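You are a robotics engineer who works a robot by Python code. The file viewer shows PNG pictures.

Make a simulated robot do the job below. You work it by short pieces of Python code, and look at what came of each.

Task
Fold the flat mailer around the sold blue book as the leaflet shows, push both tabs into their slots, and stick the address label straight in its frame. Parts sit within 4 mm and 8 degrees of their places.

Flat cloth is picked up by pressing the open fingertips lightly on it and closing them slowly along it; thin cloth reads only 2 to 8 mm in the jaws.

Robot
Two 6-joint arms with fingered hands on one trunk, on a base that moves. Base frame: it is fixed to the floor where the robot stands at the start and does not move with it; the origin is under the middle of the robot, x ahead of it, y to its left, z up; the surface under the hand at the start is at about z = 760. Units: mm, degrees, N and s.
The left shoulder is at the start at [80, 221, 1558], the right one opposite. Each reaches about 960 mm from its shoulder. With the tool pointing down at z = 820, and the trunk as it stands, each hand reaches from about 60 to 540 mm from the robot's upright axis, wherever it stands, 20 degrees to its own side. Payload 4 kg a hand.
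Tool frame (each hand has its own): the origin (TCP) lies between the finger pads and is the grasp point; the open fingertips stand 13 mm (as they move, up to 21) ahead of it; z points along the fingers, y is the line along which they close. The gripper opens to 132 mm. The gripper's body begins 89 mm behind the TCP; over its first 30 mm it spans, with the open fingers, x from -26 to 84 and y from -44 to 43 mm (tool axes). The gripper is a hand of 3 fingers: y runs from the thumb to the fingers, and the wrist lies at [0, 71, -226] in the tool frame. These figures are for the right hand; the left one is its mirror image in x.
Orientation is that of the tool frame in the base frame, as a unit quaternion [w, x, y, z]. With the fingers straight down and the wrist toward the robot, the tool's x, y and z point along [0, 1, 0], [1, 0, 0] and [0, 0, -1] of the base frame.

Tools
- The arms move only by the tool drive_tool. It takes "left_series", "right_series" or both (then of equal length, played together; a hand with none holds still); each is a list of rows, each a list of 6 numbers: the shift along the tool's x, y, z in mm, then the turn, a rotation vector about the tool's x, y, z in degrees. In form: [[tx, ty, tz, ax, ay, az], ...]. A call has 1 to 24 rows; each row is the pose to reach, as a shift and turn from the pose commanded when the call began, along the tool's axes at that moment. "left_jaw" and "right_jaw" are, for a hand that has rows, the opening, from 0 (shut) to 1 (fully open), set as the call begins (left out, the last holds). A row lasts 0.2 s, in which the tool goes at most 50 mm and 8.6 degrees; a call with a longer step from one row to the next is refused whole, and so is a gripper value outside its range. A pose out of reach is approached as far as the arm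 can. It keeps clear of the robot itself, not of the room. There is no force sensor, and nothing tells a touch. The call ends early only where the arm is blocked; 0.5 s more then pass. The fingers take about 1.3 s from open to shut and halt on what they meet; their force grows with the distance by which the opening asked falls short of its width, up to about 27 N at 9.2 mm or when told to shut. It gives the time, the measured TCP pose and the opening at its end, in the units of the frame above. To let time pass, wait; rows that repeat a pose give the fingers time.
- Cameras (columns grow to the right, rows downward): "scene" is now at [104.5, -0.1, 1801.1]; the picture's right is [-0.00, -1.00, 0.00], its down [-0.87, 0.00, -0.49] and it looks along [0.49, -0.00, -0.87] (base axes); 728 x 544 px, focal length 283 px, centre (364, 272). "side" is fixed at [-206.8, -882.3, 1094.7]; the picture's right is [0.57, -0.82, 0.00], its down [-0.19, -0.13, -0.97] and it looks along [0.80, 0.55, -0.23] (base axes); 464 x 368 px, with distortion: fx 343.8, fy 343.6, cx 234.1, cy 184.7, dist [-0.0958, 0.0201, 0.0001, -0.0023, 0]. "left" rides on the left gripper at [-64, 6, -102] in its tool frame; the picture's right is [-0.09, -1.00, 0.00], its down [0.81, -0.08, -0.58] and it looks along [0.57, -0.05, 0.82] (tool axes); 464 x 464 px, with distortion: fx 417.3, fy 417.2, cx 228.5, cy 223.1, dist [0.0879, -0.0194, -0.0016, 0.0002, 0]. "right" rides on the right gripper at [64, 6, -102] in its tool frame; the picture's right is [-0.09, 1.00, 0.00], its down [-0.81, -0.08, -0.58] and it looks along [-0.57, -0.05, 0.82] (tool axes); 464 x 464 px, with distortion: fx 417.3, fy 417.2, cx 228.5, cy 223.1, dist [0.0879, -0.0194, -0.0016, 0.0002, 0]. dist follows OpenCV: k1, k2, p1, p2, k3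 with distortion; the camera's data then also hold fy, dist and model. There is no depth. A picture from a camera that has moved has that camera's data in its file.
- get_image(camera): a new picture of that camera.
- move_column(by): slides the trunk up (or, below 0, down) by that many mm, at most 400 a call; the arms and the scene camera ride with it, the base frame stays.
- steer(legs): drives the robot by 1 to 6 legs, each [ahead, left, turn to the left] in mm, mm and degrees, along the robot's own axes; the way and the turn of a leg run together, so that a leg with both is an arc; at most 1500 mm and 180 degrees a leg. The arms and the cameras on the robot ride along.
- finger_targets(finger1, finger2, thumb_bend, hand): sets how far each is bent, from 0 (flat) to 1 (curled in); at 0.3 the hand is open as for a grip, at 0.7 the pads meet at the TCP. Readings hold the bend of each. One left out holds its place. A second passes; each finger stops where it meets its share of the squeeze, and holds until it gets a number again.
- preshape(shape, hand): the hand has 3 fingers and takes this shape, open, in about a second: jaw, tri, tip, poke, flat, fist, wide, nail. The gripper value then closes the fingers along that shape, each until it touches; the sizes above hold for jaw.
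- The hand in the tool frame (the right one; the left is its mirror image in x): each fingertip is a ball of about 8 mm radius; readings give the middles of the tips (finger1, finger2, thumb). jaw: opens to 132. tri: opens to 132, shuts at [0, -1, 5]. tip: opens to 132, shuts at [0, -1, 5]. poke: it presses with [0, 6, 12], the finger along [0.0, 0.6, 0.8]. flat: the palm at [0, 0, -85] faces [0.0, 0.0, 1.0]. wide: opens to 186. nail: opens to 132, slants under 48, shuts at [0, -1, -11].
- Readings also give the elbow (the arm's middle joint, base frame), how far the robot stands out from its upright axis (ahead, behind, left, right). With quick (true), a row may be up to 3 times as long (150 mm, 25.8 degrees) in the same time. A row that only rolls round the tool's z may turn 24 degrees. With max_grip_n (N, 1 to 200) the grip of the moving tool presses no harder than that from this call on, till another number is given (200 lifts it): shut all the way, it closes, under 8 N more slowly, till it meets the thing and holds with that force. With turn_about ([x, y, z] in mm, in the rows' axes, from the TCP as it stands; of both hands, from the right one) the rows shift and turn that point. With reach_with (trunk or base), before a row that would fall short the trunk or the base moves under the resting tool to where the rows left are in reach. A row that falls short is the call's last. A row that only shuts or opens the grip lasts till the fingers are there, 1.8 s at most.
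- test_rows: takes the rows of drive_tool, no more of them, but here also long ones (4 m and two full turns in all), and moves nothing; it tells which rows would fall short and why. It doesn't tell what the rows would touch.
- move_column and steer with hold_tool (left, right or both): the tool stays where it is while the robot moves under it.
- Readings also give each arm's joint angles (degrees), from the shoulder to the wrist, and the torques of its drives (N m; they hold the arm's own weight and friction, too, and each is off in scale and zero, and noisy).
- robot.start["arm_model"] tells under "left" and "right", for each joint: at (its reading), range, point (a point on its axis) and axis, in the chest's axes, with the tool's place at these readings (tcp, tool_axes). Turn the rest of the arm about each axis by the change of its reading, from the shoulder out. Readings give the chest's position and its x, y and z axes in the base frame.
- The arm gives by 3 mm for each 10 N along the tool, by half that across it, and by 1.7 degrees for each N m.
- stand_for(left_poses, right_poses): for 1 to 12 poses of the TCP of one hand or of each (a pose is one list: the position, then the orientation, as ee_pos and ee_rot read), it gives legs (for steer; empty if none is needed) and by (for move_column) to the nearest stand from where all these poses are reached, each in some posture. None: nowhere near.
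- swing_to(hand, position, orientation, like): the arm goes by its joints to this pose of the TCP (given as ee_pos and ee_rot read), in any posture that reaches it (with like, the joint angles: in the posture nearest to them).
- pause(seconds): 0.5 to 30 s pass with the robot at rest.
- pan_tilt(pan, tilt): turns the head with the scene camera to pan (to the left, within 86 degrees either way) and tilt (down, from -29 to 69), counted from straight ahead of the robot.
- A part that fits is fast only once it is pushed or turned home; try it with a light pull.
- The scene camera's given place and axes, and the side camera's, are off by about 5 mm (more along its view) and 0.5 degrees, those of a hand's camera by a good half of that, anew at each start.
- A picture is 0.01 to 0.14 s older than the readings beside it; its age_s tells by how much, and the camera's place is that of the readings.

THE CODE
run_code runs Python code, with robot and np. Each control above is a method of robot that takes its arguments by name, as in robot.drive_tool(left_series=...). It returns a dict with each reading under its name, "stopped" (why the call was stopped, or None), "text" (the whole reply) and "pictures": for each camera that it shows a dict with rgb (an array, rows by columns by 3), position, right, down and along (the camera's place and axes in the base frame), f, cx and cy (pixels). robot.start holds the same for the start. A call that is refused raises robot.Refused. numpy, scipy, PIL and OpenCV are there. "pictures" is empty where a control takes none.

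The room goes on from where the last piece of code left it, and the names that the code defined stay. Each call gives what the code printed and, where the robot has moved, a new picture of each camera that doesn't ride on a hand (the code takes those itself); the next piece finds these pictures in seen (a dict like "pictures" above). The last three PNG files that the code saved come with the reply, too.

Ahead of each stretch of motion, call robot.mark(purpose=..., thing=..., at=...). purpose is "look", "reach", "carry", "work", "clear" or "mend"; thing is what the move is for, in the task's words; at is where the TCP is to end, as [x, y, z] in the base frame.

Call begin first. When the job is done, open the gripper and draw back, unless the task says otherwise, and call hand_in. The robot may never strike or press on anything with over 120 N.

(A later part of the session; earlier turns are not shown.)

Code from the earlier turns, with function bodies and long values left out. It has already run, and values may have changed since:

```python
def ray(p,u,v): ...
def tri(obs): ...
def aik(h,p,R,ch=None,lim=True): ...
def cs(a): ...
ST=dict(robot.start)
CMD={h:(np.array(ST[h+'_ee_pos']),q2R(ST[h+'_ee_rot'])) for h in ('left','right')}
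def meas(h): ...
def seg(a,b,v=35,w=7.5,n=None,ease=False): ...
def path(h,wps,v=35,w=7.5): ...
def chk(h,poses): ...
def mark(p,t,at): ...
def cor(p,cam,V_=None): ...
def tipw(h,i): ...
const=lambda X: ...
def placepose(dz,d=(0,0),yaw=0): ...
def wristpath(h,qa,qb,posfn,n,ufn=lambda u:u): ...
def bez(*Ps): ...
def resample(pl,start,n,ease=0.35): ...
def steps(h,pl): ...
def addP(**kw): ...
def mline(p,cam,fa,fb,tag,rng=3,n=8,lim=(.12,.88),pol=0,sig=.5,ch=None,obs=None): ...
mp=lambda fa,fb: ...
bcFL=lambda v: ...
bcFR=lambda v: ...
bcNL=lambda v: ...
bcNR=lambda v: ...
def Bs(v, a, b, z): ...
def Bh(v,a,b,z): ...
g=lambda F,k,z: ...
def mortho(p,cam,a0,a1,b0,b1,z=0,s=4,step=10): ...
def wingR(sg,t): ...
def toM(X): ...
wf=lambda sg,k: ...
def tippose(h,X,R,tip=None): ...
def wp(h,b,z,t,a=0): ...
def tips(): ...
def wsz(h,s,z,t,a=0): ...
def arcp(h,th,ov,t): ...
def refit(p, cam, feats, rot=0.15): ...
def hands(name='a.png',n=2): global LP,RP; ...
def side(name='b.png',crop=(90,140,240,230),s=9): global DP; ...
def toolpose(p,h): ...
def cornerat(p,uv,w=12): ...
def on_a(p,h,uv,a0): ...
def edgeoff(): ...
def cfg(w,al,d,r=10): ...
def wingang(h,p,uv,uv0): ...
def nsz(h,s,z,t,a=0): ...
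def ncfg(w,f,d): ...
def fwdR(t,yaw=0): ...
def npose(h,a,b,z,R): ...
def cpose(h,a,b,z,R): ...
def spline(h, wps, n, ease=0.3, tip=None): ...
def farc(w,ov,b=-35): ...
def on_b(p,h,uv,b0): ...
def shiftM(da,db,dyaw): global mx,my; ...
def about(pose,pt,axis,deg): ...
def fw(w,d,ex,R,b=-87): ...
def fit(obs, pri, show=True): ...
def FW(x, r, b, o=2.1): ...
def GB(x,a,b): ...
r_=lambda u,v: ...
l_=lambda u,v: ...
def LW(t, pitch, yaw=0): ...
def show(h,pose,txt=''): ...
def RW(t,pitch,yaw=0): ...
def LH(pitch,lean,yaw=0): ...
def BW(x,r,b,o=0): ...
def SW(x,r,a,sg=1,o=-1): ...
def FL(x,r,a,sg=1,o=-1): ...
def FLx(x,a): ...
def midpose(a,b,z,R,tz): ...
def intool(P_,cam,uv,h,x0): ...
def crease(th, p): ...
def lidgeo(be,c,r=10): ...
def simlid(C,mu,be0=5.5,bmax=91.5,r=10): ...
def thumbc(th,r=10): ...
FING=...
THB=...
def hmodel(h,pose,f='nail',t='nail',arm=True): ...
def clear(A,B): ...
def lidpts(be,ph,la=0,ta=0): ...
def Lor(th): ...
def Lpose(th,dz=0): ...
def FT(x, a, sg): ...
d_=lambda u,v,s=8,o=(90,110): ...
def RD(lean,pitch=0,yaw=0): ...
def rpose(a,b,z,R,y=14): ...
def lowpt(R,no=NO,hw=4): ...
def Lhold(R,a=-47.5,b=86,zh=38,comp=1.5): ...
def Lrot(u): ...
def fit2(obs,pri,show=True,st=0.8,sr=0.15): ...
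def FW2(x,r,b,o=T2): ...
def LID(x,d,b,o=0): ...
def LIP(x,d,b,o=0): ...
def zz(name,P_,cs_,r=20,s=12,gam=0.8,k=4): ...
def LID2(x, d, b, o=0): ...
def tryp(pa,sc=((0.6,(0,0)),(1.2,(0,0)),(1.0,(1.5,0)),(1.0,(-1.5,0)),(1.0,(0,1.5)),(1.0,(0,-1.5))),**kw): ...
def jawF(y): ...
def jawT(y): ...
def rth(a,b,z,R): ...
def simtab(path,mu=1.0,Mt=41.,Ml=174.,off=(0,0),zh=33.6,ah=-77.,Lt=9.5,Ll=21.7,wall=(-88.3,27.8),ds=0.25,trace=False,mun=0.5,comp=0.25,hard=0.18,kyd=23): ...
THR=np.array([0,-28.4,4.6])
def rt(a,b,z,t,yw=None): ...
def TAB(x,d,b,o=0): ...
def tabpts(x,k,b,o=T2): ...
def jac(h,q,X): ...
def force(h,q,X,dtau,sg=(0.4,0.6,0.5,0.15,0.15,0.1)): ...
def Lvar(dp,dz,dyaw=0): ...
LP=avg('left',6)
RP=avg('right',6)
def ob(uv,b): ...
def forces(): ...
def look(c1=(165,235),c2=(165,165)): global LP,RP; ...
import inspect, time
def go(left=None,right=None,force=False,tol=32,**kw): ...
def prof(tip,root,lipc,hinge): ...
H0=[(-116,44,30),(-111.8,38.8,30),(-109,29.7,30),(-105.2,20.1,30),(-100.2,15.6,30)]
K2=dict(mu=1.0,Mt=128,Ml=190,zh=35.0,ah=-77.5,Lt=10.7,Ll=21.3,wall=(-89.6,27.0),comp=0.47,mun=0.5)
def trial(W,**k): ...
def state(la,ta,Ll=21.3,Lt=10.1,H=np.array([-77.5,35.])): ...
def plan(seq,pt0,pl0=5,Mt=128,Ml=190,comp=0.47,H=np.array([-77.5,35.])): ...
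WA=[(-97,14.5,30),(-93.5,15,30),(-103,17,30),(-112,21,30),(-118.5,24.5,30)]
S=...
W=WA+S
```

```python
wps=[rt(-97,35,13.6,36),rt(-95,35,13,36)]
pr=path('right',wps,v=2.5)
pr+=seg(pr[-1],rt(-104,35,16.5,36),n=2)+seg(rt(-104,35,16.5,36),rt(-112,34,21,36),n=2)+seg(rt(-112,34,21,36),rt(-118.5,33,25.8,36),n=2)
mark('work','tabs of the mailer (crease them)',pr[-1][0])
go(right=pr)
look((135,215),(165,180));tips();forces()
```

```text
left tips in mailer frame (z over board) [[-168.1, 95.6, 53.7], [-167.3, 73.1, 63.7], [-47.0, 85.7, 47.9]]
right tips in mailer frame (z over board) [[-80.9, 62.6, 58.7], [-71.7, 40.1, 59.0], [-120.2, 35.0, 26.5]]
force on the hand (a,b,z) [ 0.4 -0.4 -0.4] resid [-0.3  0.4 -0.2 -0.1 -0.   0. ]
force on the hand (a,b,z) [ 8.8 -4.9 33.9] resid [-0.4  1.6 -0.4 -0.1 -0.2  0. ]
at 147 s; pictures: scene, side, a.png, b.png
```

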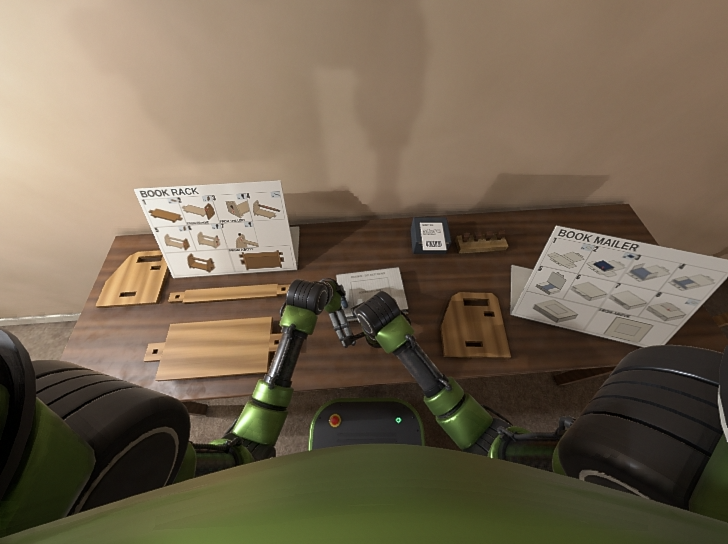

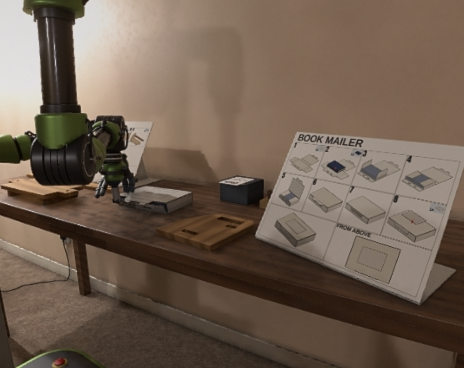

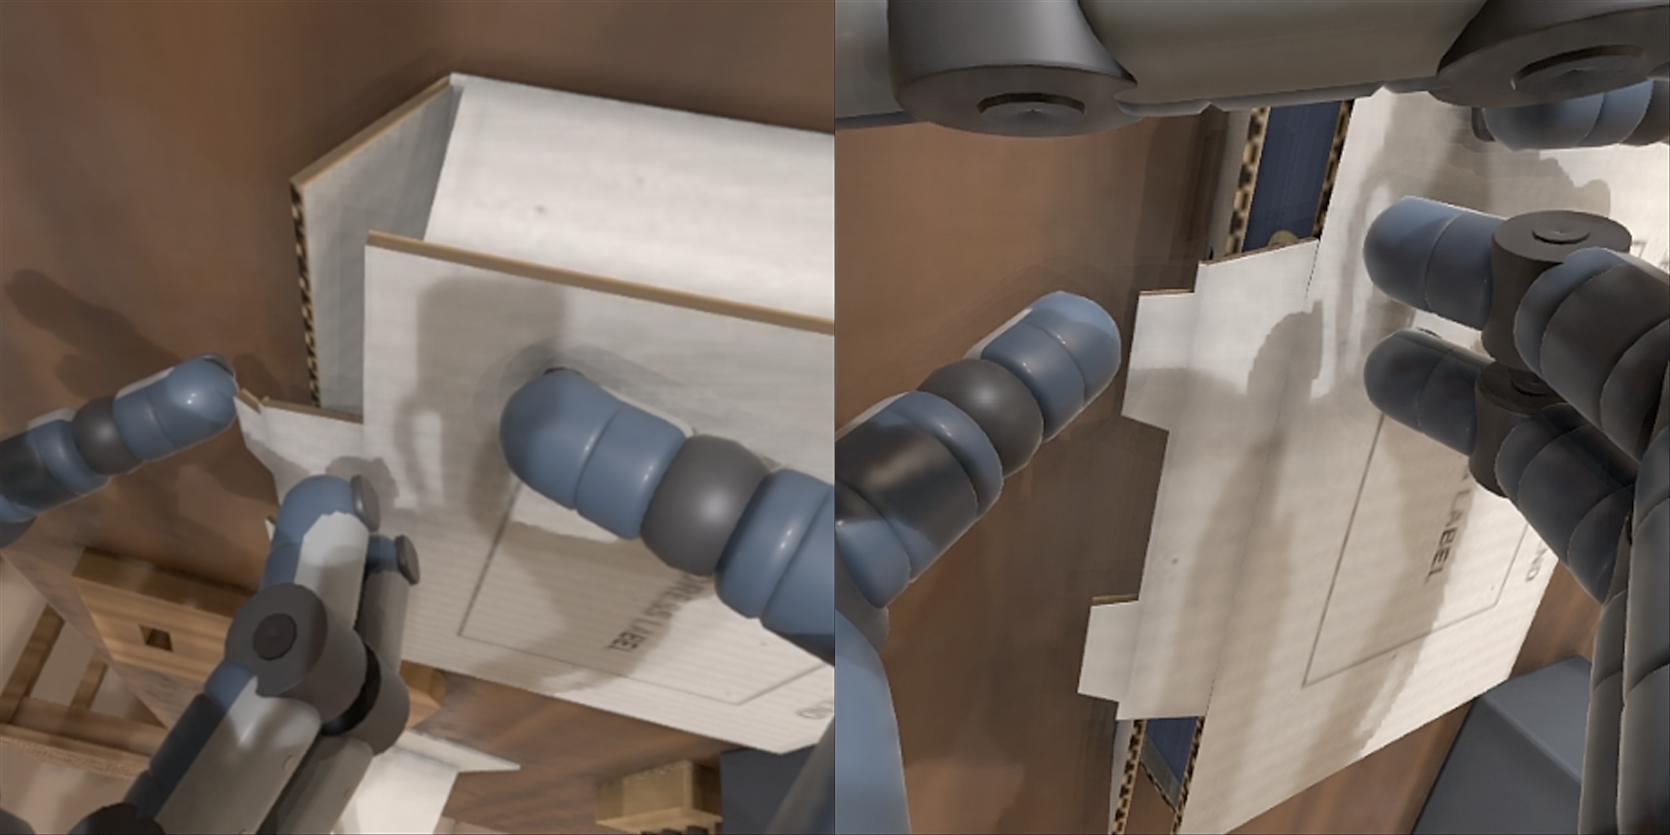

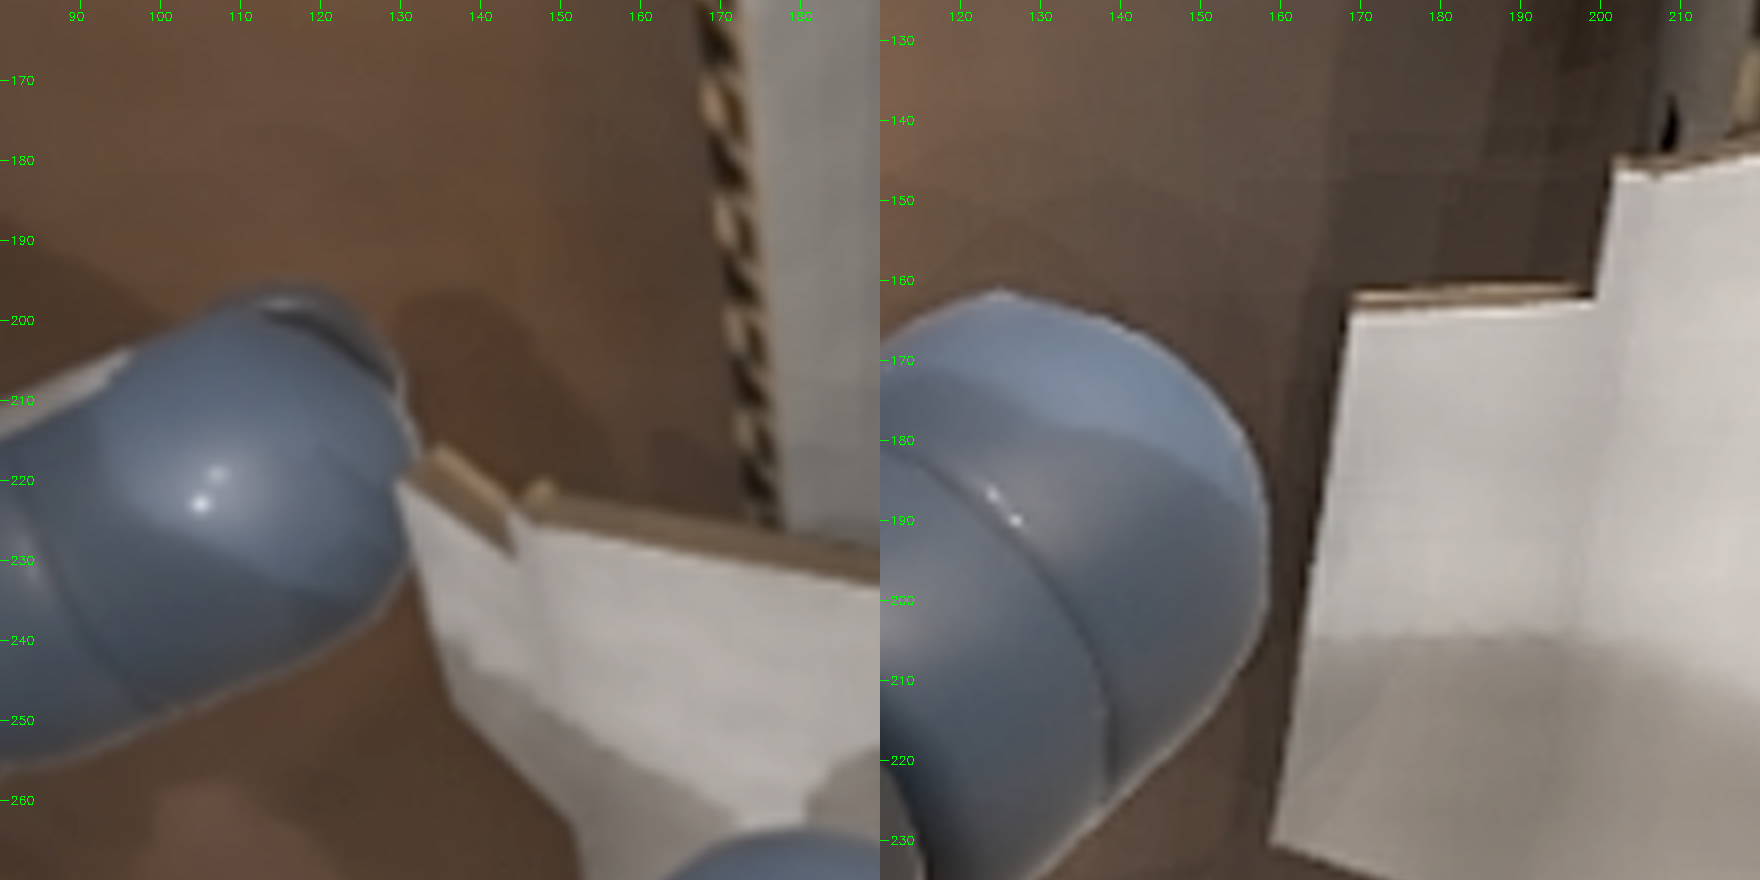

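```python
prof((129.3,220),(144.3,229.5),(146.5,225.3),(201.3,235))
print('inner tip',ob((135,215.5),43.1),'ball',ob((109,221.5),34),'wall top', ob((164.5,102),104.4), 'lid corner',ob((204.5,137),105.5),'wall hinge',ob((252,42),104.4))
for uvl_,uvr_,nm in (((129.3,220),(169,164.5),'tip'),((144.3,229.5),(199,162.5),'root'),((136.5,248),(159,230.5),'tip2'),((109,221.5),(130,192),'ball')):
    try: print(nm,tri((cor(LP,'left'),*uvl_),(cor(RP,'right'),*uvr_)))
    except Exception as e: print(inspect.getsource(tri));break
```

```text
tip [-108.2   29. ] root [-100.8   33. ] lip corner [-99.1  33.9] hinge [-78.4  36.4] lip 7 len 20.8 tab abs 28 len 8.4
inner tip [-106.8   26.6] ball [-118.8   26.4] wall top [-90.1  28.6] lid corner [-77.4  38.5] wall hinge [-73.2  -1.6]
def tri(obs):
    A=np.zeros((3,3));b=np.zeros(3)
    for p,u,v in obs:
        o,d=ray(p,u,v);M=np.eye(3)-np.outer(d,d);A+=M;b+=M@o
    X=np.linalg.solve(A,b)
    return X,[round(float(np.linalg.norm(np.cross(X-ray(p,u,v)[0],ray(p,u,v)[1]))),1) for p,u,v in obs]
at 147 s; pictures: none, as the robot has not moved
```

```python
H1=H0+[(-97,13.6,30),(-95,13,30),(-104,16.5,30),(-112,21,30),(-118.5,25.8,30)]
WB=[(-116,25.6,30),(-109,21.2,30),(-101.6,17.4,33),(-96.2,15.6,40),(-92.8,17,47),(-90.4,20,54),(-88.6,24.2,59),(-86.6,29.2,63)]
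for mu_,off in ((1.0,(0,0.4)),(0.7,(0,0)),(1.0,(-1,0))):
    print(simtab(H1+WB,**dict(K2,mu=mu_,off=off))[len(H1)-1:])
Lf=np.array(ST['left_fingertips']);print(Lf)
ML=hmodel('left',meas('left'),jawF(99),'nail')
for a_,z_,lk in WB:
    ps=rt(a_-(8 if a_>-105 else 0),35,z_-(4 if a_>-105 else 0),lk+6);M_=hmodel('right',ps,jawF(28),jawT(28.4))
    low=min((toM(c)[2]-r,n) for n,c,r in M_ if n!='t.2');print(lk+6,clear(M_,ML),'low',low,'fingers',toM(ps[0]+ps[1]@np.array([12,28,5.])))
chk('right',[rt(a_,35,z_,lk+6) for a_,z_,lk in WB])
```

```text
[[-118.5   26.2    4.9   21.3    0.    -0.     4.9   21.3]
 [-116.    26.     5.1   22.6    2.3    0.5    4.9   21.3]
 [-109.    21.6   12.4   33.1   11.7    2.7    4.9   21.3]
 [-101.6   17.8   20.9   46.2   17.8    7.1    4.9   21.3]
 [ -96.2   16.    22.2   73.9   16.8    8.7    4.9   41.7]
 [ -92.8   17.4   18.9   94.6   16.9    9.9    4.9   58.7]
 [ -90.4   20.4   12.5  112.3   17.6   11.4    4.9   73.2]
 [ -88.6   24.6    3.4  128.7   18.6   12.7    4.9   86.7]
 [ -86.6   29.6   -7.6  145.    19.7   14.1    4.9  100. ]]
[[-118.5   25.8    5.3   15.9    0.    -0.     5.3   15.9]
 [-116.    25.6    5.5   17.     2.3    0.4    5.3   15.9]
 [-109.    21.2   12.7   26.7   12.2    2.7    5.3   15.9]
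 [-101.6   17.4   20.9   39.8   18.9    7.3    5.3   15.9]
 [ -96.2   15.6   20.6   72.6   16.8    8.9    5.3   40.7]
 [ -92.8   17.    17.1   93.2   16.6   10.1    5.3   57.6]
 [ -90.4   20.    10.6  110.4   17.1   11.4    5.3   71.6]
 [ -88.6   24.2    1.6  126.3   17.8   12.8    5.3   84.7]
 [ -86.6   29.2   -9.   142.4   18.5   14.5    5.3   97.9]]
[[-119.5   25.8    4.7   23.4    0.    -0.     4.6   23.4]
 [-117.    25.6    4.7   23.5    0.1    0.     4.6   23.4]
 [-110.    21.2   11.8   33.6    9.6    1.9    4.6   23.4]
 [-102.6   17.4   20.    46.2   16.2    5.9    4.6   23.4]
 [ -97.2   15.6   22.3   67.1   17.     8.3    4.6   36.2]
 [ -93.8   17.    18.2   89.5   16.7    9.6    4.6   54.5]
 [ -91.4   20.    11.5  107.6   17.3   11.1    4.6   69.4]
 [ -89.6   24.2    2.2  124.1   18.    12.5    4.6   82.9]
 [ -87.6   29.2   -8.6  140.5   18.8   14.1    4.6   96.4]]
[[-11.7  98.8  -8.7]
 [ 12.9  99.1  -9.4]
 [  0.  -21.7 -20.7]]
36 (20, 'f+12.0', 'f+12.0') low (np.float64(24.90487536928981), 't.1') fingers [-77.2  62.6  58.2]
36 (21, 'f+12.2', 't.2') low (np.float64(20.504875369289834), 't.1') fingers [-70.2  62.6  53.8]
39 (21, 'f+12.2', 't.2') low (np.float64(11.739331655477145), 't.1') fingers [-72.4  62.   48.4]
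46 (22, 'f+12.2', 't.2') low (np.float64(7.600067474792013), 't.1') fingers [-71.4  60.3  51.7]
53 (24, 'cam', 'f+12.2') low (np.float64(6.5683745685655595), 't.1') fingers [-72.8  58.5  57.6]
60 (24, 'cam', 'f+12.2') low (np.float64(7.0805038771535465), 't.1') fingers [-75.8  56.4  64.4]
65 (25, 'cam', 'f+12.2') low (np.float64(8.93476756646362), 't.0') fingers [-78.   54.9  70.9]
69 (27, 'cam', 'f+12.2') low (np.float64(10.174212660177773), 't.0') fingers [-79.4  53.6  77.5]
right 8 rows; end q [-40.6 -24.5 113.8  -6.5 -61.2  13.8] bad []
at 147 s; pictures: none, as the robot has not moved
```

```python
bs=[33,33,33.5,34,34.5,35,35.5,36]
wps=[rt(a_,b_,z_,lk+6) for (a_,z_,lk),b_ in zip(WB,bs)]
pr=[]
A_=CMD['right']
for w_,n_ in zip(wps[:5],(1,2,3,2,2)): pr+=seg(A_,w_,n=n_);A_=w_
mark('work','tabs of the mailer (fold them under the lip)',pr[-1][0])
go(right=pr)
look((170,205),(150,190));tips();forces()
```

```text
left tips in mailer frame (z over board) [[-168.4, 95.6, 53.7], [-167.6, 73.1, 63.7], [-47.3, 85.8, 47.9]]
right tips in mailer frame (z over board) [[-66.0, 57.5, 59.6], [-56.7, 34.3, 60.0], [-94.7, 34.0, 15.2]]
force on the hand (a,b,z) [-1.9  0.6 -2.5] resid [-0.5 -2.1  0.2 -0.1  0.3  0.1]
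force on the hand (a,b,z) [ 7.1 -3.7 36.6] resid [-0.5  1.4 -0.2 -0.2 -0.2  0. ]
at 149 s; pictures: scene, side, a.png, b.png
```

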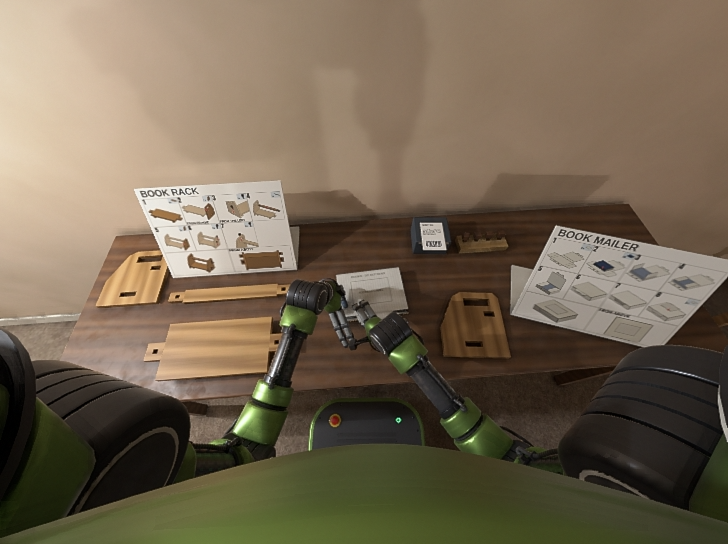

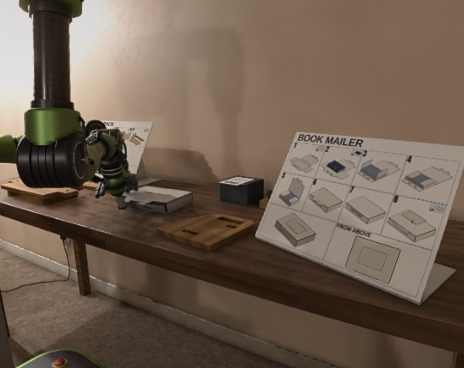

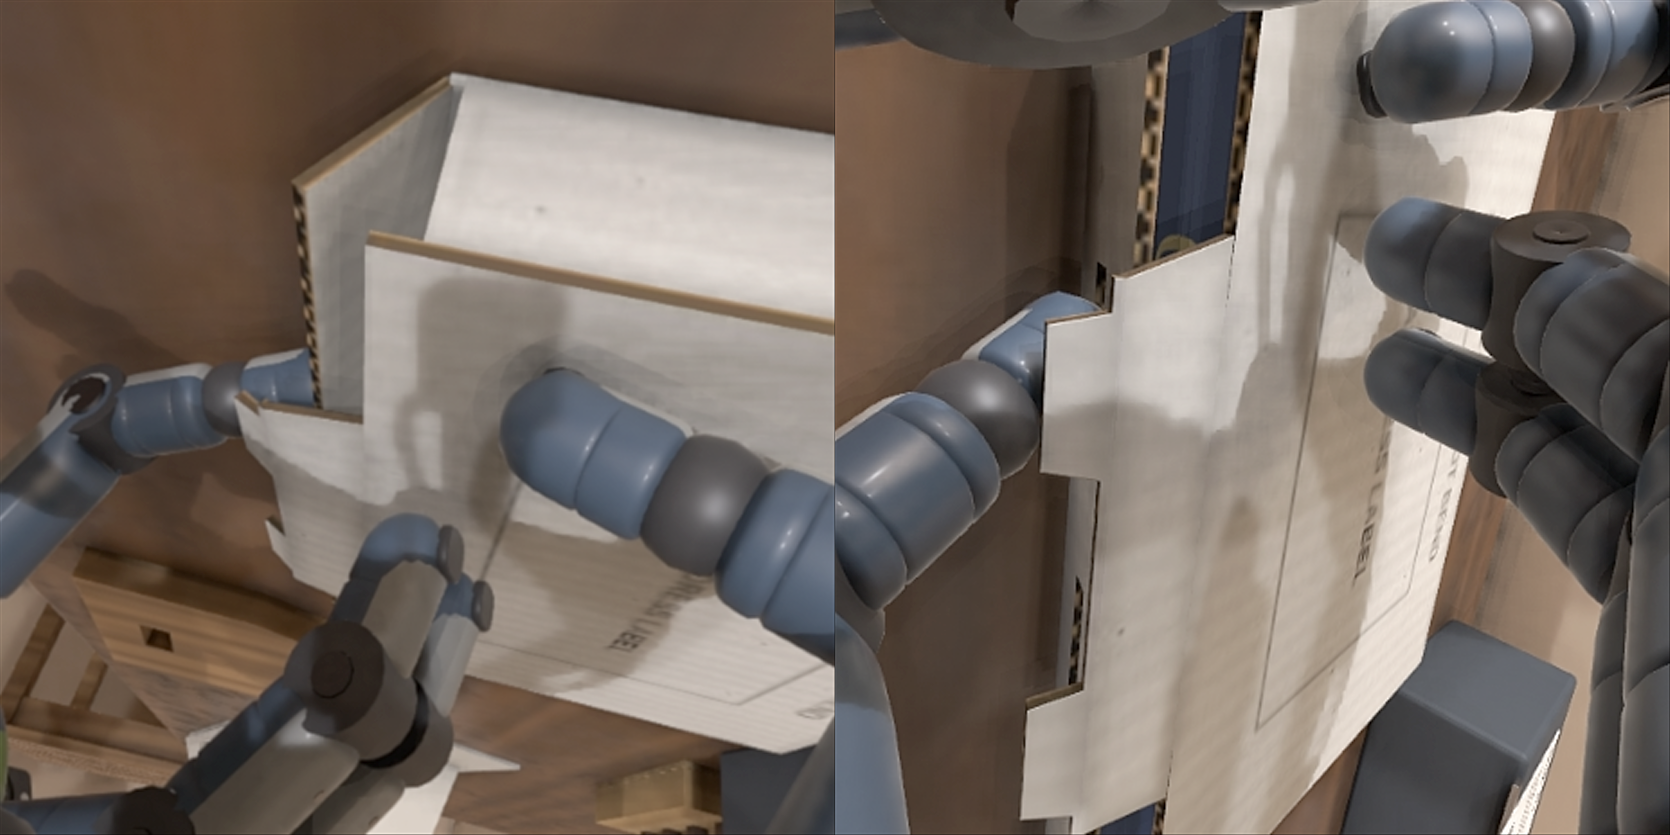

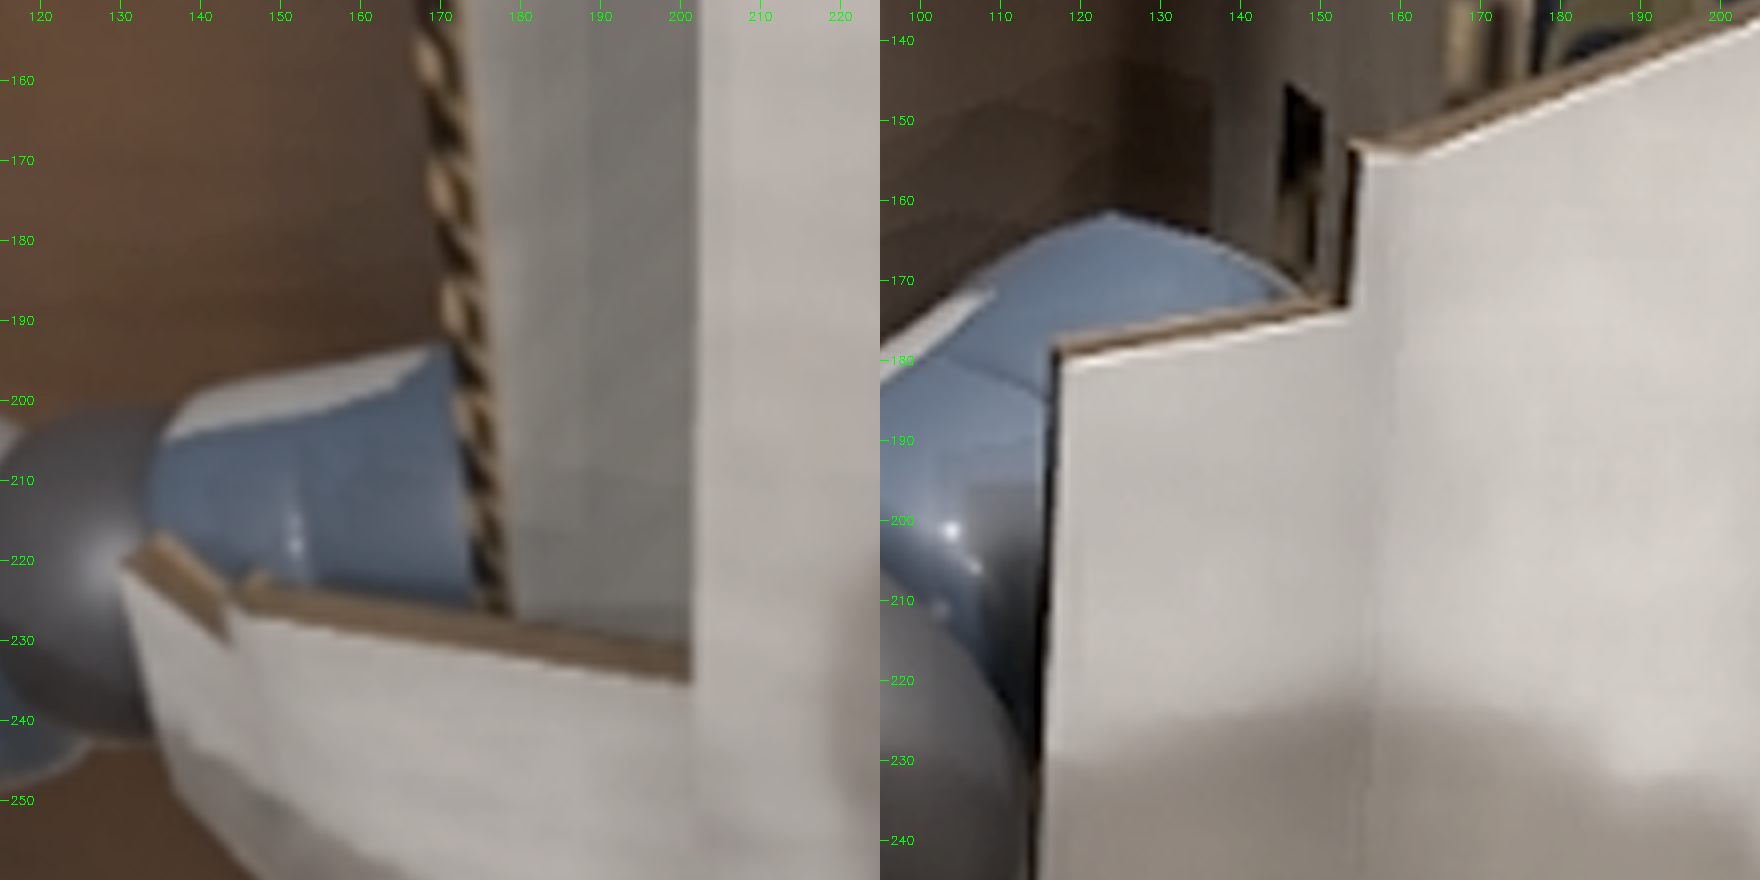

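```python
wps=[rt(-104,33.5,16.5,50),rt(-114,33,18,44),rt(-119.5,32.5,24,39),rt(-117.3,32.5,29.8,36)]
pr=spline('right',wps,7,tip=THR)
print(steps('right',pr))
mark('mend','tabs of the mailer (seat the thumb again)',pr[-1][0])
go(right=pr)
look((135,225),(165,180));tips();forces()
```

```text
(np.float64(7.404203245112917), np.float64(2.785422740524793))
left tips in mailer frame (z over board) [[-168.3, 95.7, 53.6], [-167.5, 73.2, 63.6], [-47.2, 85.8, 47.8]]
right tips in mailer frame (z over board) [[-80.2, 59.3, 62.0], [-70.8, 36.1, 62.2], [-119.6, 31.6, 29.9]]
force on the hand (a,b,z) [ 0.4 -0.2 -0.8] resid [-0.4  0.4 -0.2 -0.1 -0.1  0. ]
force on the hand (a,b,z) [ 7.7 -3.4 35.7] resid [-0.3  1.6 -0.4 -0.1 -0.2  0. ]
at 151 s; pictures: scene, side, a.png, b.png
```

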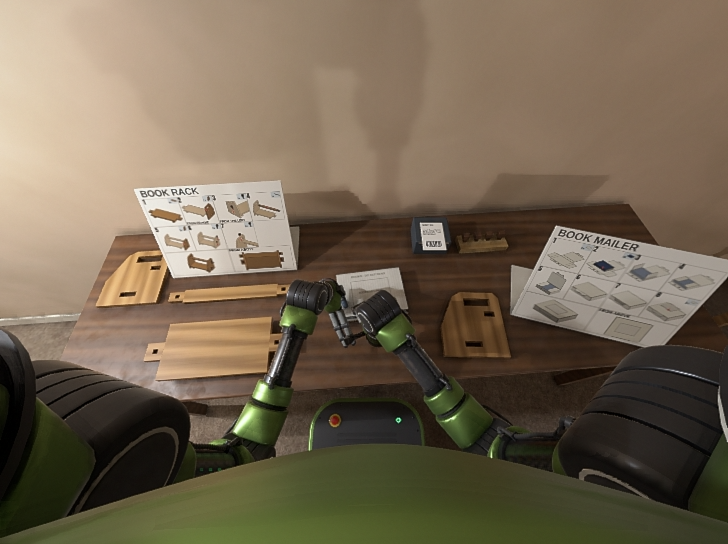

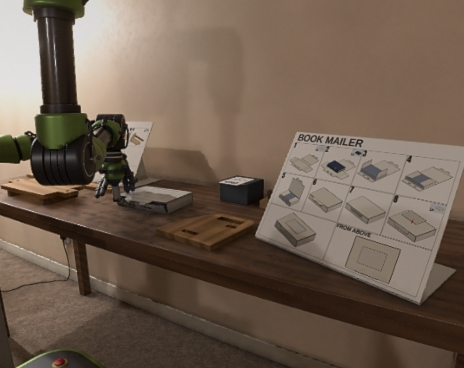

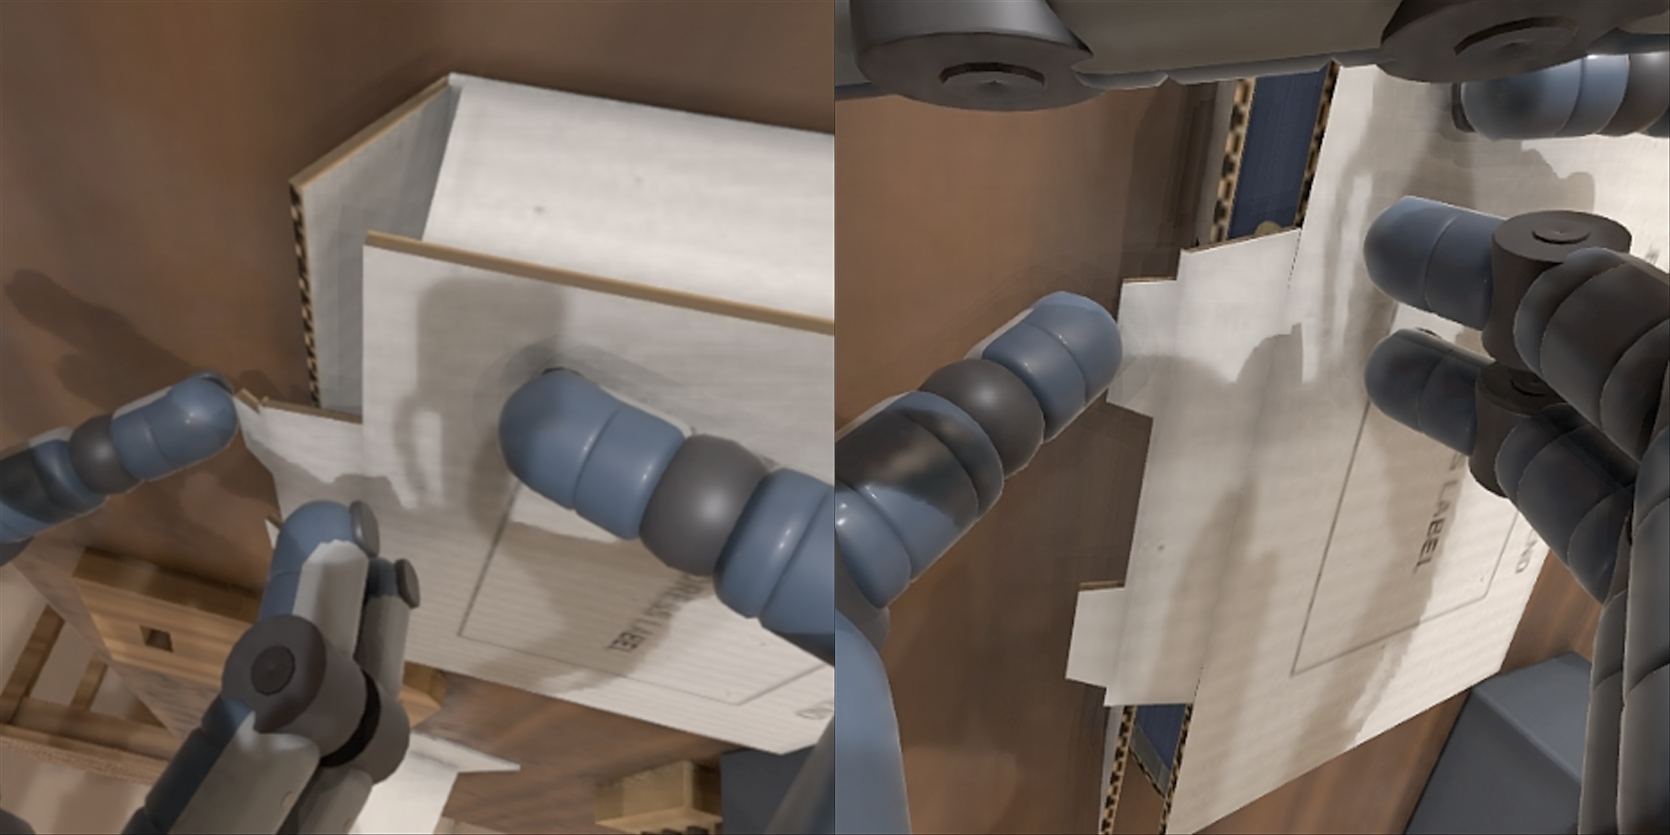

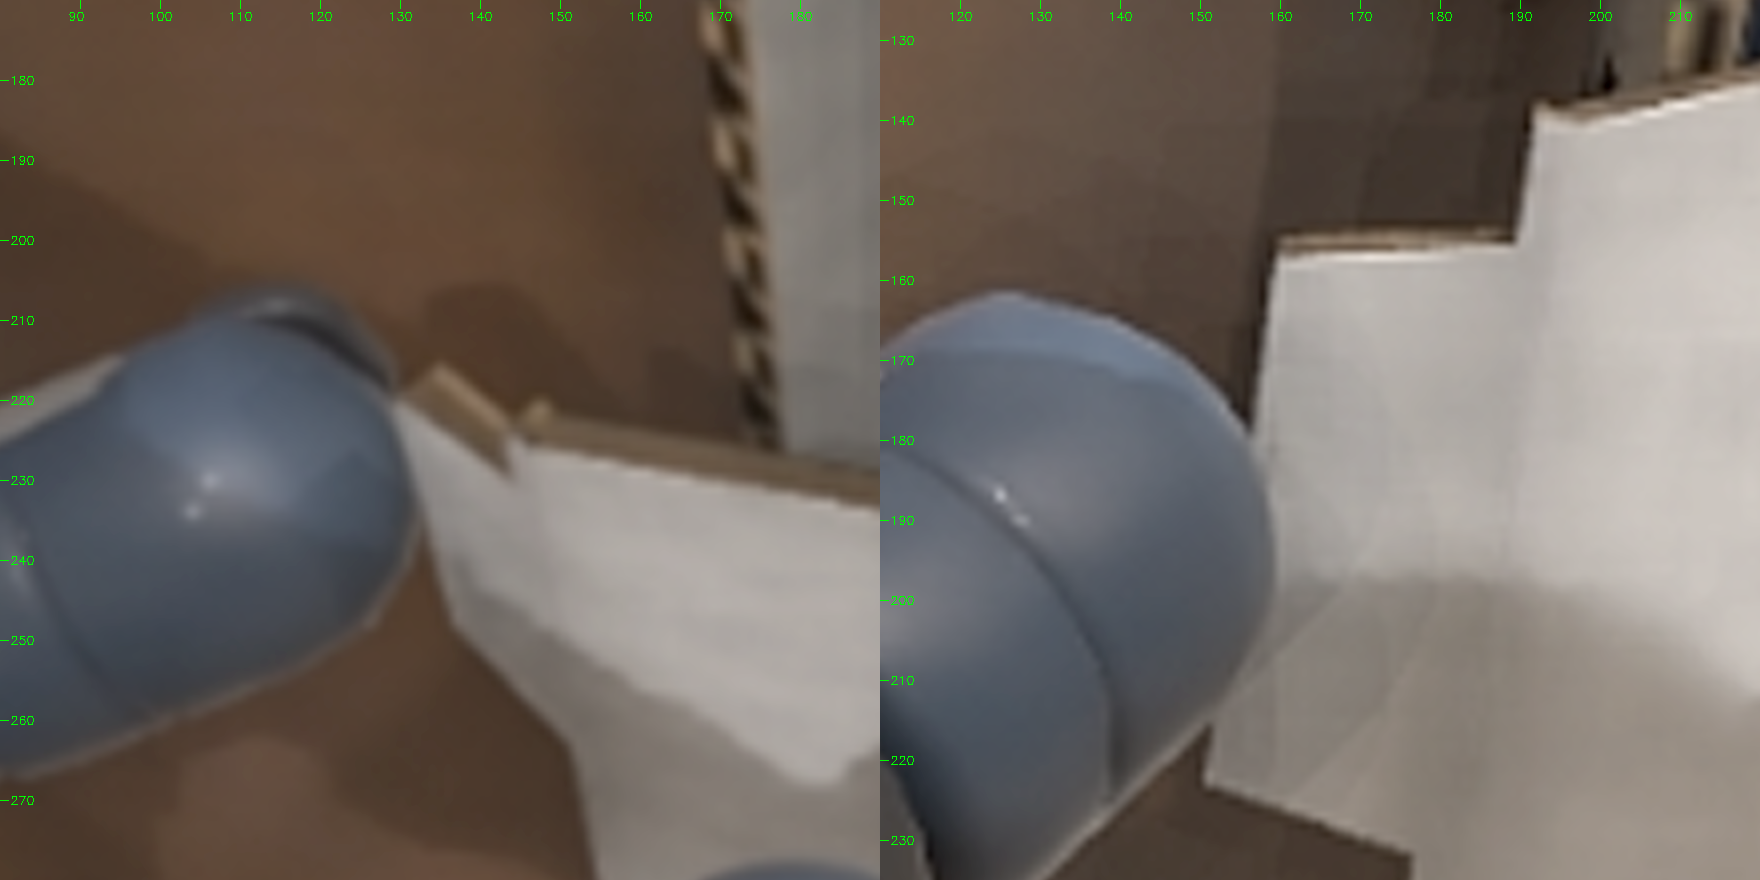

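```python
def tr2(ul,ur):
    X,e=tri([(cor(LP,'left'),*ul),(cor(RP,'right'),*ur)]);return toM(X).round(1),e
def circfit(P_,pts):
    q=cor(P_[0],P_[1]);D=np.array([ray(q,*u)[1] for u in pts]);D/=np.linalg.norm(D,axis=1)[:,None]
    n=np.linalg.lstsq(D,np.ones(len(D)),rcond=None)[0];c=1/np.linalg.norm(n);return q['position'],n*c,np.sqrt(1-c*c)
oL,dL,sL=circfit((LP,'left'),[(113,210),(122,214),(128,220),(131,227),(132,233),(130.5,240),(126.5,247.5)])
oR,dR,sR=circfit((RP,'right'),[(139,164.5),(146,168.5),(152,173.5),(156.5,180),(159,188),(159.3,197),(157,205),(152,214)])
A=np.stack([dL,-dR],1);t=np.linalg.lstsq(A,oR-oL,rcond=None)[0];print('ball',toM(oL+dL*t[0]),toM(oR+dR*t[1]),'r',t[0]*sL,t[1]*sR)
print('tip',tr2((129.3,220),(159.7,158)),'root',tr2((144.2,229.8),(189.5,155.5)),'tip2',tr2((136.5,248),(150.5,223)))
print('ball by readings',toM(meas('right')[0]+meas('right')[1]@THR))
```

```text
ball [-118.1   32.9   30.9] [-117.8   32.6   31.1] r 9.353204767552883 9.005908995272943
tip (array([-108.2,   43.1,   29.1]), [0.3, 0.3]) root (array([-100.7,   45.4,   33.3]), [0.4, 0.4]) tip2 (array([-108.2,   21.3,   29.2]), [0.3, 0.3])
ball by readings [-118.2   31.8   29.7]
at 151 s; pictures: none, as the robot has not moved
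```

```python
src=inspect.getsource(simtab).replace('def simtab(','def simtab2(').replace('kyd=23)','kyd=23,r0=8.3,kc=15.,p0=(6,0))').replace('(0,0,8.8,mu)','(0,0,r0,mu)').replace('(-8,0.7,8.8,mu)','(-8,0.7,r0,mu)').replace('q=np.array([0,0,0,0.]);pl=pt=0.;kc=40.','q=np.array([rd(p0[0])*20,rd(p0[1])*10,0,0.]);pl,pt=rd(p0[0]),rd(p0[1])').replace('N=kc*pen*(1 if i<5 or j==0 else 0.02)','N=kc*pen*(1 if i<5 else 3 if j==0 else 0.1)')
src=src.replace('        for j,(Ax','        for j,(Ax').replace('c0=C[0]','c0=C[0]')
print('cc' in src)
exec(src)
HA=[(-116,44,30),(-111.8,38.8,30),(-109,29.7,30),(-105.2,20.1,30),(-100.2,15.6,30),(-97,13.6,30),(-95,13,30),(-104,16.5,30),(-112,21,30),(-118.5,25.8,30),(-116,25.6,30),(-109,21.2,30),(-101.6,17.4,33),(-96.2,15.6,40)]
K3=dict(mu=0.55,Mt=140,Ml=380,zh=35.2,ah=-77.7,Lt=10.3,Ll=21.0,wall=(-89.6,27.3),comp=0.47,mun=0.5,off=(-0.6,0.9),kyd=25)
for k in (dict(),dict(mu=0.8),dict(Ml=250),dict(mu=0.4,Ml=250)):
    print(k);print(simtab2(HA,**dict(K3,**k))[[1,3,4,6,9,11,13]])
```

```text
True
{}
[[-112.4   39.7    6.6    0.5    0.4   -0.3    6.     0. ]
 [-105.8   21.    25.8   18.5    5.4  -11.8    6.     0. ]
 [-100.8   16.5   27.    28.9   12.8  -17.1    6.     3.2]
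 [ -95.6   13.9   27.8   40.5   20.7  -19.6    6.    12.8]
 [-119.1   26.7    6.    12.7    0.     0.     6.    12.8]
 [-109.6   22.1    4.6   11.8    0.7    0.8    6.    12.8]
 [ -96.8   16.5    6.    12.7    0.     0.     6.    12.8]]
{'mu': 0.8}
[[-112.4   39.7    6.5    0.4    0.5   -0.2    6.     0. ]
 [-105.8   21.    25.8   18.5    5.5  -11.6    6.     0. ]
 [-100.8   16.5   27.    29.2   12.9  -17.     6.     3.4]
 [ -95.6   13.9   27.8   41.    20.7  -19.4    6.    13.1]
 [-119.1   26.7    6.    13.1    0.     0.     6.    13.1]
 [-109.6   22.1   11.7   22.8    9.9    0.5    6.    13.1]
 [ -96.8   16.5   18.4   61.3   18.8    5.7    6.    29.8]]
{'Ml': 250}
[[-112.4   39.7    6.7    0.4    0.3   -0.2    6.     0. ]
 [-105.8   21.    26.4   17.9    5.2  -11.5    6.     0. ]
 [-100.8   16.5   27.6   27.6   12.6  -17.     6.     2.2]
 [ -95.6   13.9   28.4   39.3   20.5  -19.4    6.    11.7]
 [-119.1   26.7    6.    11.7    0.     0.     6.    11.7]
 [-109.6   22.1    4.5   11.     0.5    0.6    6.    11.7]
 [ -96.8   16.5    6.    11.7    0.     0.     6.    11.7]]
{'mu': 0.4, 'Ml': 250}
[[-112.4   39.7    6.7    0.4    0.3   -0.2    6.     0. ]
 [-105.8   21.    26.4   17.8    5.2  -11.6    6.     0. ]
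 [-100.8   16.5   27.6   27.5   12.6  -17.     6.     2. ]
 [ -95.6   13.9   28.4   39.    20.6  -19.5    6.    11.5]
 [-119.1   26.7    6.    11.5    0.     0.     6.    11.5]
 [-109.6   22.1    4.5   10.8    0.4    0.5    6.    11.5]
 [ -96.8   16.5    6.    11.5    0.     0.     6.    11.5]]
at 151 s; pictures: none, as the robot has not moved
```

```python
K4=dict(mu=0.5,Mt=140,Ml=330,zh=35.5,ah=-78.2,Lt=10.1,Ll=21.0,wall=(-89.3,27.5),comp=0.47,mun=0.5,off=(-0.7,1.2),kyd=25,p0=(7,21),r0=8.5)
def plan2(seq,pt0,pl0=7,Mt=140,Ml=330,comp=0.47,H=np.array([-78.2,35.5]),off=np.array([-0.7,1.2]),r=9.55):
    out=[];pt=pt0;kt=Mt/25;kl=Ml/25;Hh=kt*0.18/0.82
    for la,ta,psi,lk,th in seq:
        f=kt*(ta-pt)-Hh*pt
        if f>Mt: pt+=(f-Mt)/(kt+Hh)
        M2=kt*(ta-pt);M1=kl*(la-pl0);K,T=state(la,ta,21,9.5,H)
        n=np.array([np.sin(np.radians(psi)),-np.cos(np.radians(psi))]);Pc=T-1.05*n
        A=np.array([[-(Pc-K)[1],(Pc-K)[0]],[-(Pc-H)[1],(Pc-H)[0]]])
        if th is None: F=np.linalg.solve(A,[M2,M1])
        else: d=np.array([np.sin(np.radians(th)),-np.cos(np.radians(th))]);F=d*M2/(A[0]@d)
        c=T-(r-F@n/15)*n;cm=c+comp*F-off
        out.append((*cm.round(1),lk));print((la,ta),'ball',c,'F',F,'dir %.0f psi %d phi %d'%(90+np.degrees(np.arctan2(F[1],F[0])),psi,la+ta),'cmd',cm,'rest %.0f'%pt,'lipM %.0f/%.0f'%(A[1]@F,M1))
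    return out
S=plan2([(7,21.5,78,30,None),(13,29,78,30,None),(20,39,78,30,None),(26,52,80,32,None),(26,66,90,42,85),(26,80,101,53,95),(25,93,112,64,None)],21)
W1=[(-117.3,29.8,30)]+S
for k in (dict(),dict(mu=0.4,off=(-1.4,0.4)),dict(mu=1.0,off=(0,2.0)),dict(Ml=200)):
    print(k);print(simtab2(W1,**dict(K4,**k))[2:])
```

```text
(7, 21.5) ball [-116.7   30.4] F [1.3 0.3] dir 103 psi 78 phi 28 cmd [-115.4   29.3] rest 21 lipM 0/0
(13, 29) ball [-114.6   26.3] F [7.3 0. ] dir 90 psi 78 phi 42 cmd [-110.5   25.1] rest 21 lipM 79/79
(20, 39) ball [-111.3   22. ] F [13.8  1.4] dir 96 psi 78 phi 59 cmd [-104.1   21.4] rest 21 lipM 172/172
(26, 52) ball [-107.2   18.4] F [20.1  5.4] dir 105 psi 80 phi 78 cmd [-97.1  19.8] rest 22 lipM 251/251
(26, 66) ball [-105.    16.8] F [19.  -1.7] dir 85 psi 90 phi 92 cmd [-95.4  14.8] rest 34 lipM 387/251
(26, 80) ball [-102.5   15.6] F [20.6  1.8] dir 95 psi 101 phi 106 cmd [-92.1  15.3] rest 45 lipM 351/251
(25, 93) ball [-100.3   15.2] F [20.6  8.1] dir 111 psi 112 phi 118 cmd [-89.9  17.8] rest 56 lipM 238/238
{}
[[-111.2   26.3   13.    29.     7.2   -0.     7.    21. ]
 [-104.8   22.6   19.9   39.1   13.9    1.5    7.    21. ]
 [ -97.8   21.    25.7   51.9   20.3    5.6    7.    22.1]
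 [ -96.1   16.    27.7   63.3   18.7    1.     7.    31.4]
 [ -92.8   16.5   27.4   78.4   19.8    4.5    7.    43.8]
 [ -90.6   19.    23.4   94.5   20.4    8.5    7.    57. ]]
{'mu': 0.4, 'off': (-1.4, 0.4)}
[[-111.9   25.5   12.8   28.4    6.4   -0.3    7.    21. ]
 [-105.5   21.8   19.5   38.4   13.2    1.2    7.    21. ]
 [ -98.5   20.2   25.3   50.1   19.8    5.2    7.    21. ]
 [ -96.8   15.2   27.6   60.1   18.3    0.9    7.    28.8]
 [ -93.5   15.7   27.3   74.8   19.2    4.7    7.    40.8]
 [ -91.3   18.2   22.6   91.3   19.7    8.3    7.    54.4]]
{'mu': 1.0, 'off': (0, 2.0)}
[[-110.5   27.1   13.3   29.5    7.9    0.1    7.    21. ]
 [-104.1   23.4   20.3   39.7   14.5    1.8    7.    21. ]
 [ -97.1   21.8   26.2   51.4   21.2    5.8    7.    21.7]
 [ -95.4   16.8   27.7   64.2   19.8    0.9    7.    32.1]
 [ -92.1   17.3   27.5   78.4   21.5    4.6    7.    43.8]
 [ -89.9   19.8   24.1   93.8   22.2    9.1    7.    56.4]]
{'Ml': 200}
[[-111.2   26.3   14.2   27.6    7.1    0.7    7.    21. ]
 [-104.8   22.6   22.8   36.1   13.2    3.4    7.    21. ]
 [ -97.8   21.    28.2   44.2   19.3   -0.1    7.    21. ]
 [ -96.1   16.    29.3   52.5   20.5   -5.6    7.    22.5]
 [ -92.8   16.5   29.    65.8   23.6   -1.2    7.    33.5]
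 [ -90.6   19.    28.3   77.2   24.8    5.9    7.    42.8]]
at 151 s; pictures: none, as the robot has not moved
```

```python
WC=[(-115.0,29.3,30),(-110.5,25.2,30),(-104.5,20.8,30),(-99,17.2,32),(-95.4,14.8,42),(-92.1,14.8,53),(-89.9,17,64)]
print(simtab2([(-117.3,29.8,30)]+WC,**dict(K4,mu=0.4,off=(-1.2,0.6)))[2:])
wps=[rt(a_,33,z_,lk+6) for (a_,z_,lk) in WC]
pr=[];A_=CMD['right']
for w_,n_ in zip(wps[:4],(1,2,2,2)): pr+=seg(A_,w_,n=n_);A_=w_
mark('work','tabs of the mailer (fold them under the lip)',pr[-1][0])
go(right=pr)
look((155,205),(150,190));tips();forces()
```

```text
[[-111.7   25.8   12.8   28.5    6.7   -0.2    7.    21. ]
 [-105.7   21.4   20.3   38.1   12.4    0.5    7.    21. ]
 [-100.2   17.8   27.3   46.8   16.4    1.2    7.    21. ]
 [ -96.6   15.4   27.6   61.1   18.4    0.8    7.    29.6]
 [ -93.3   15.4   27.5   75.5   19.4    3.7    7.    41.4]
 [ -91.1   17.6   24.3   90.    19.8    7.8    7.    53.3]]
left tips in mailer frame (z over board) [[-168.8, 95.7, 53.8], [-168.0, 73.2, 63.8], [-46.4, 85.0, 46.8]]
right tips in mailer frame (z over board) [[-66.0, 59.2, 50.7], [-56.5, 36.0, 51.0], [-105.7, 30.9, 15.9]]
force on the hand (a,b,z) [-11.4   0.6   3.4] resid [-0.1  0.  -0.  -0.  -0.  -0. ]
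force on the hand (a,b,z) [ 8.7 -4.  34.4] resid [-0.2  0.9 -0.2 -0.1 -0.2  0.1]
at 154 s; pictures: scene, side, a.png, b.png
```

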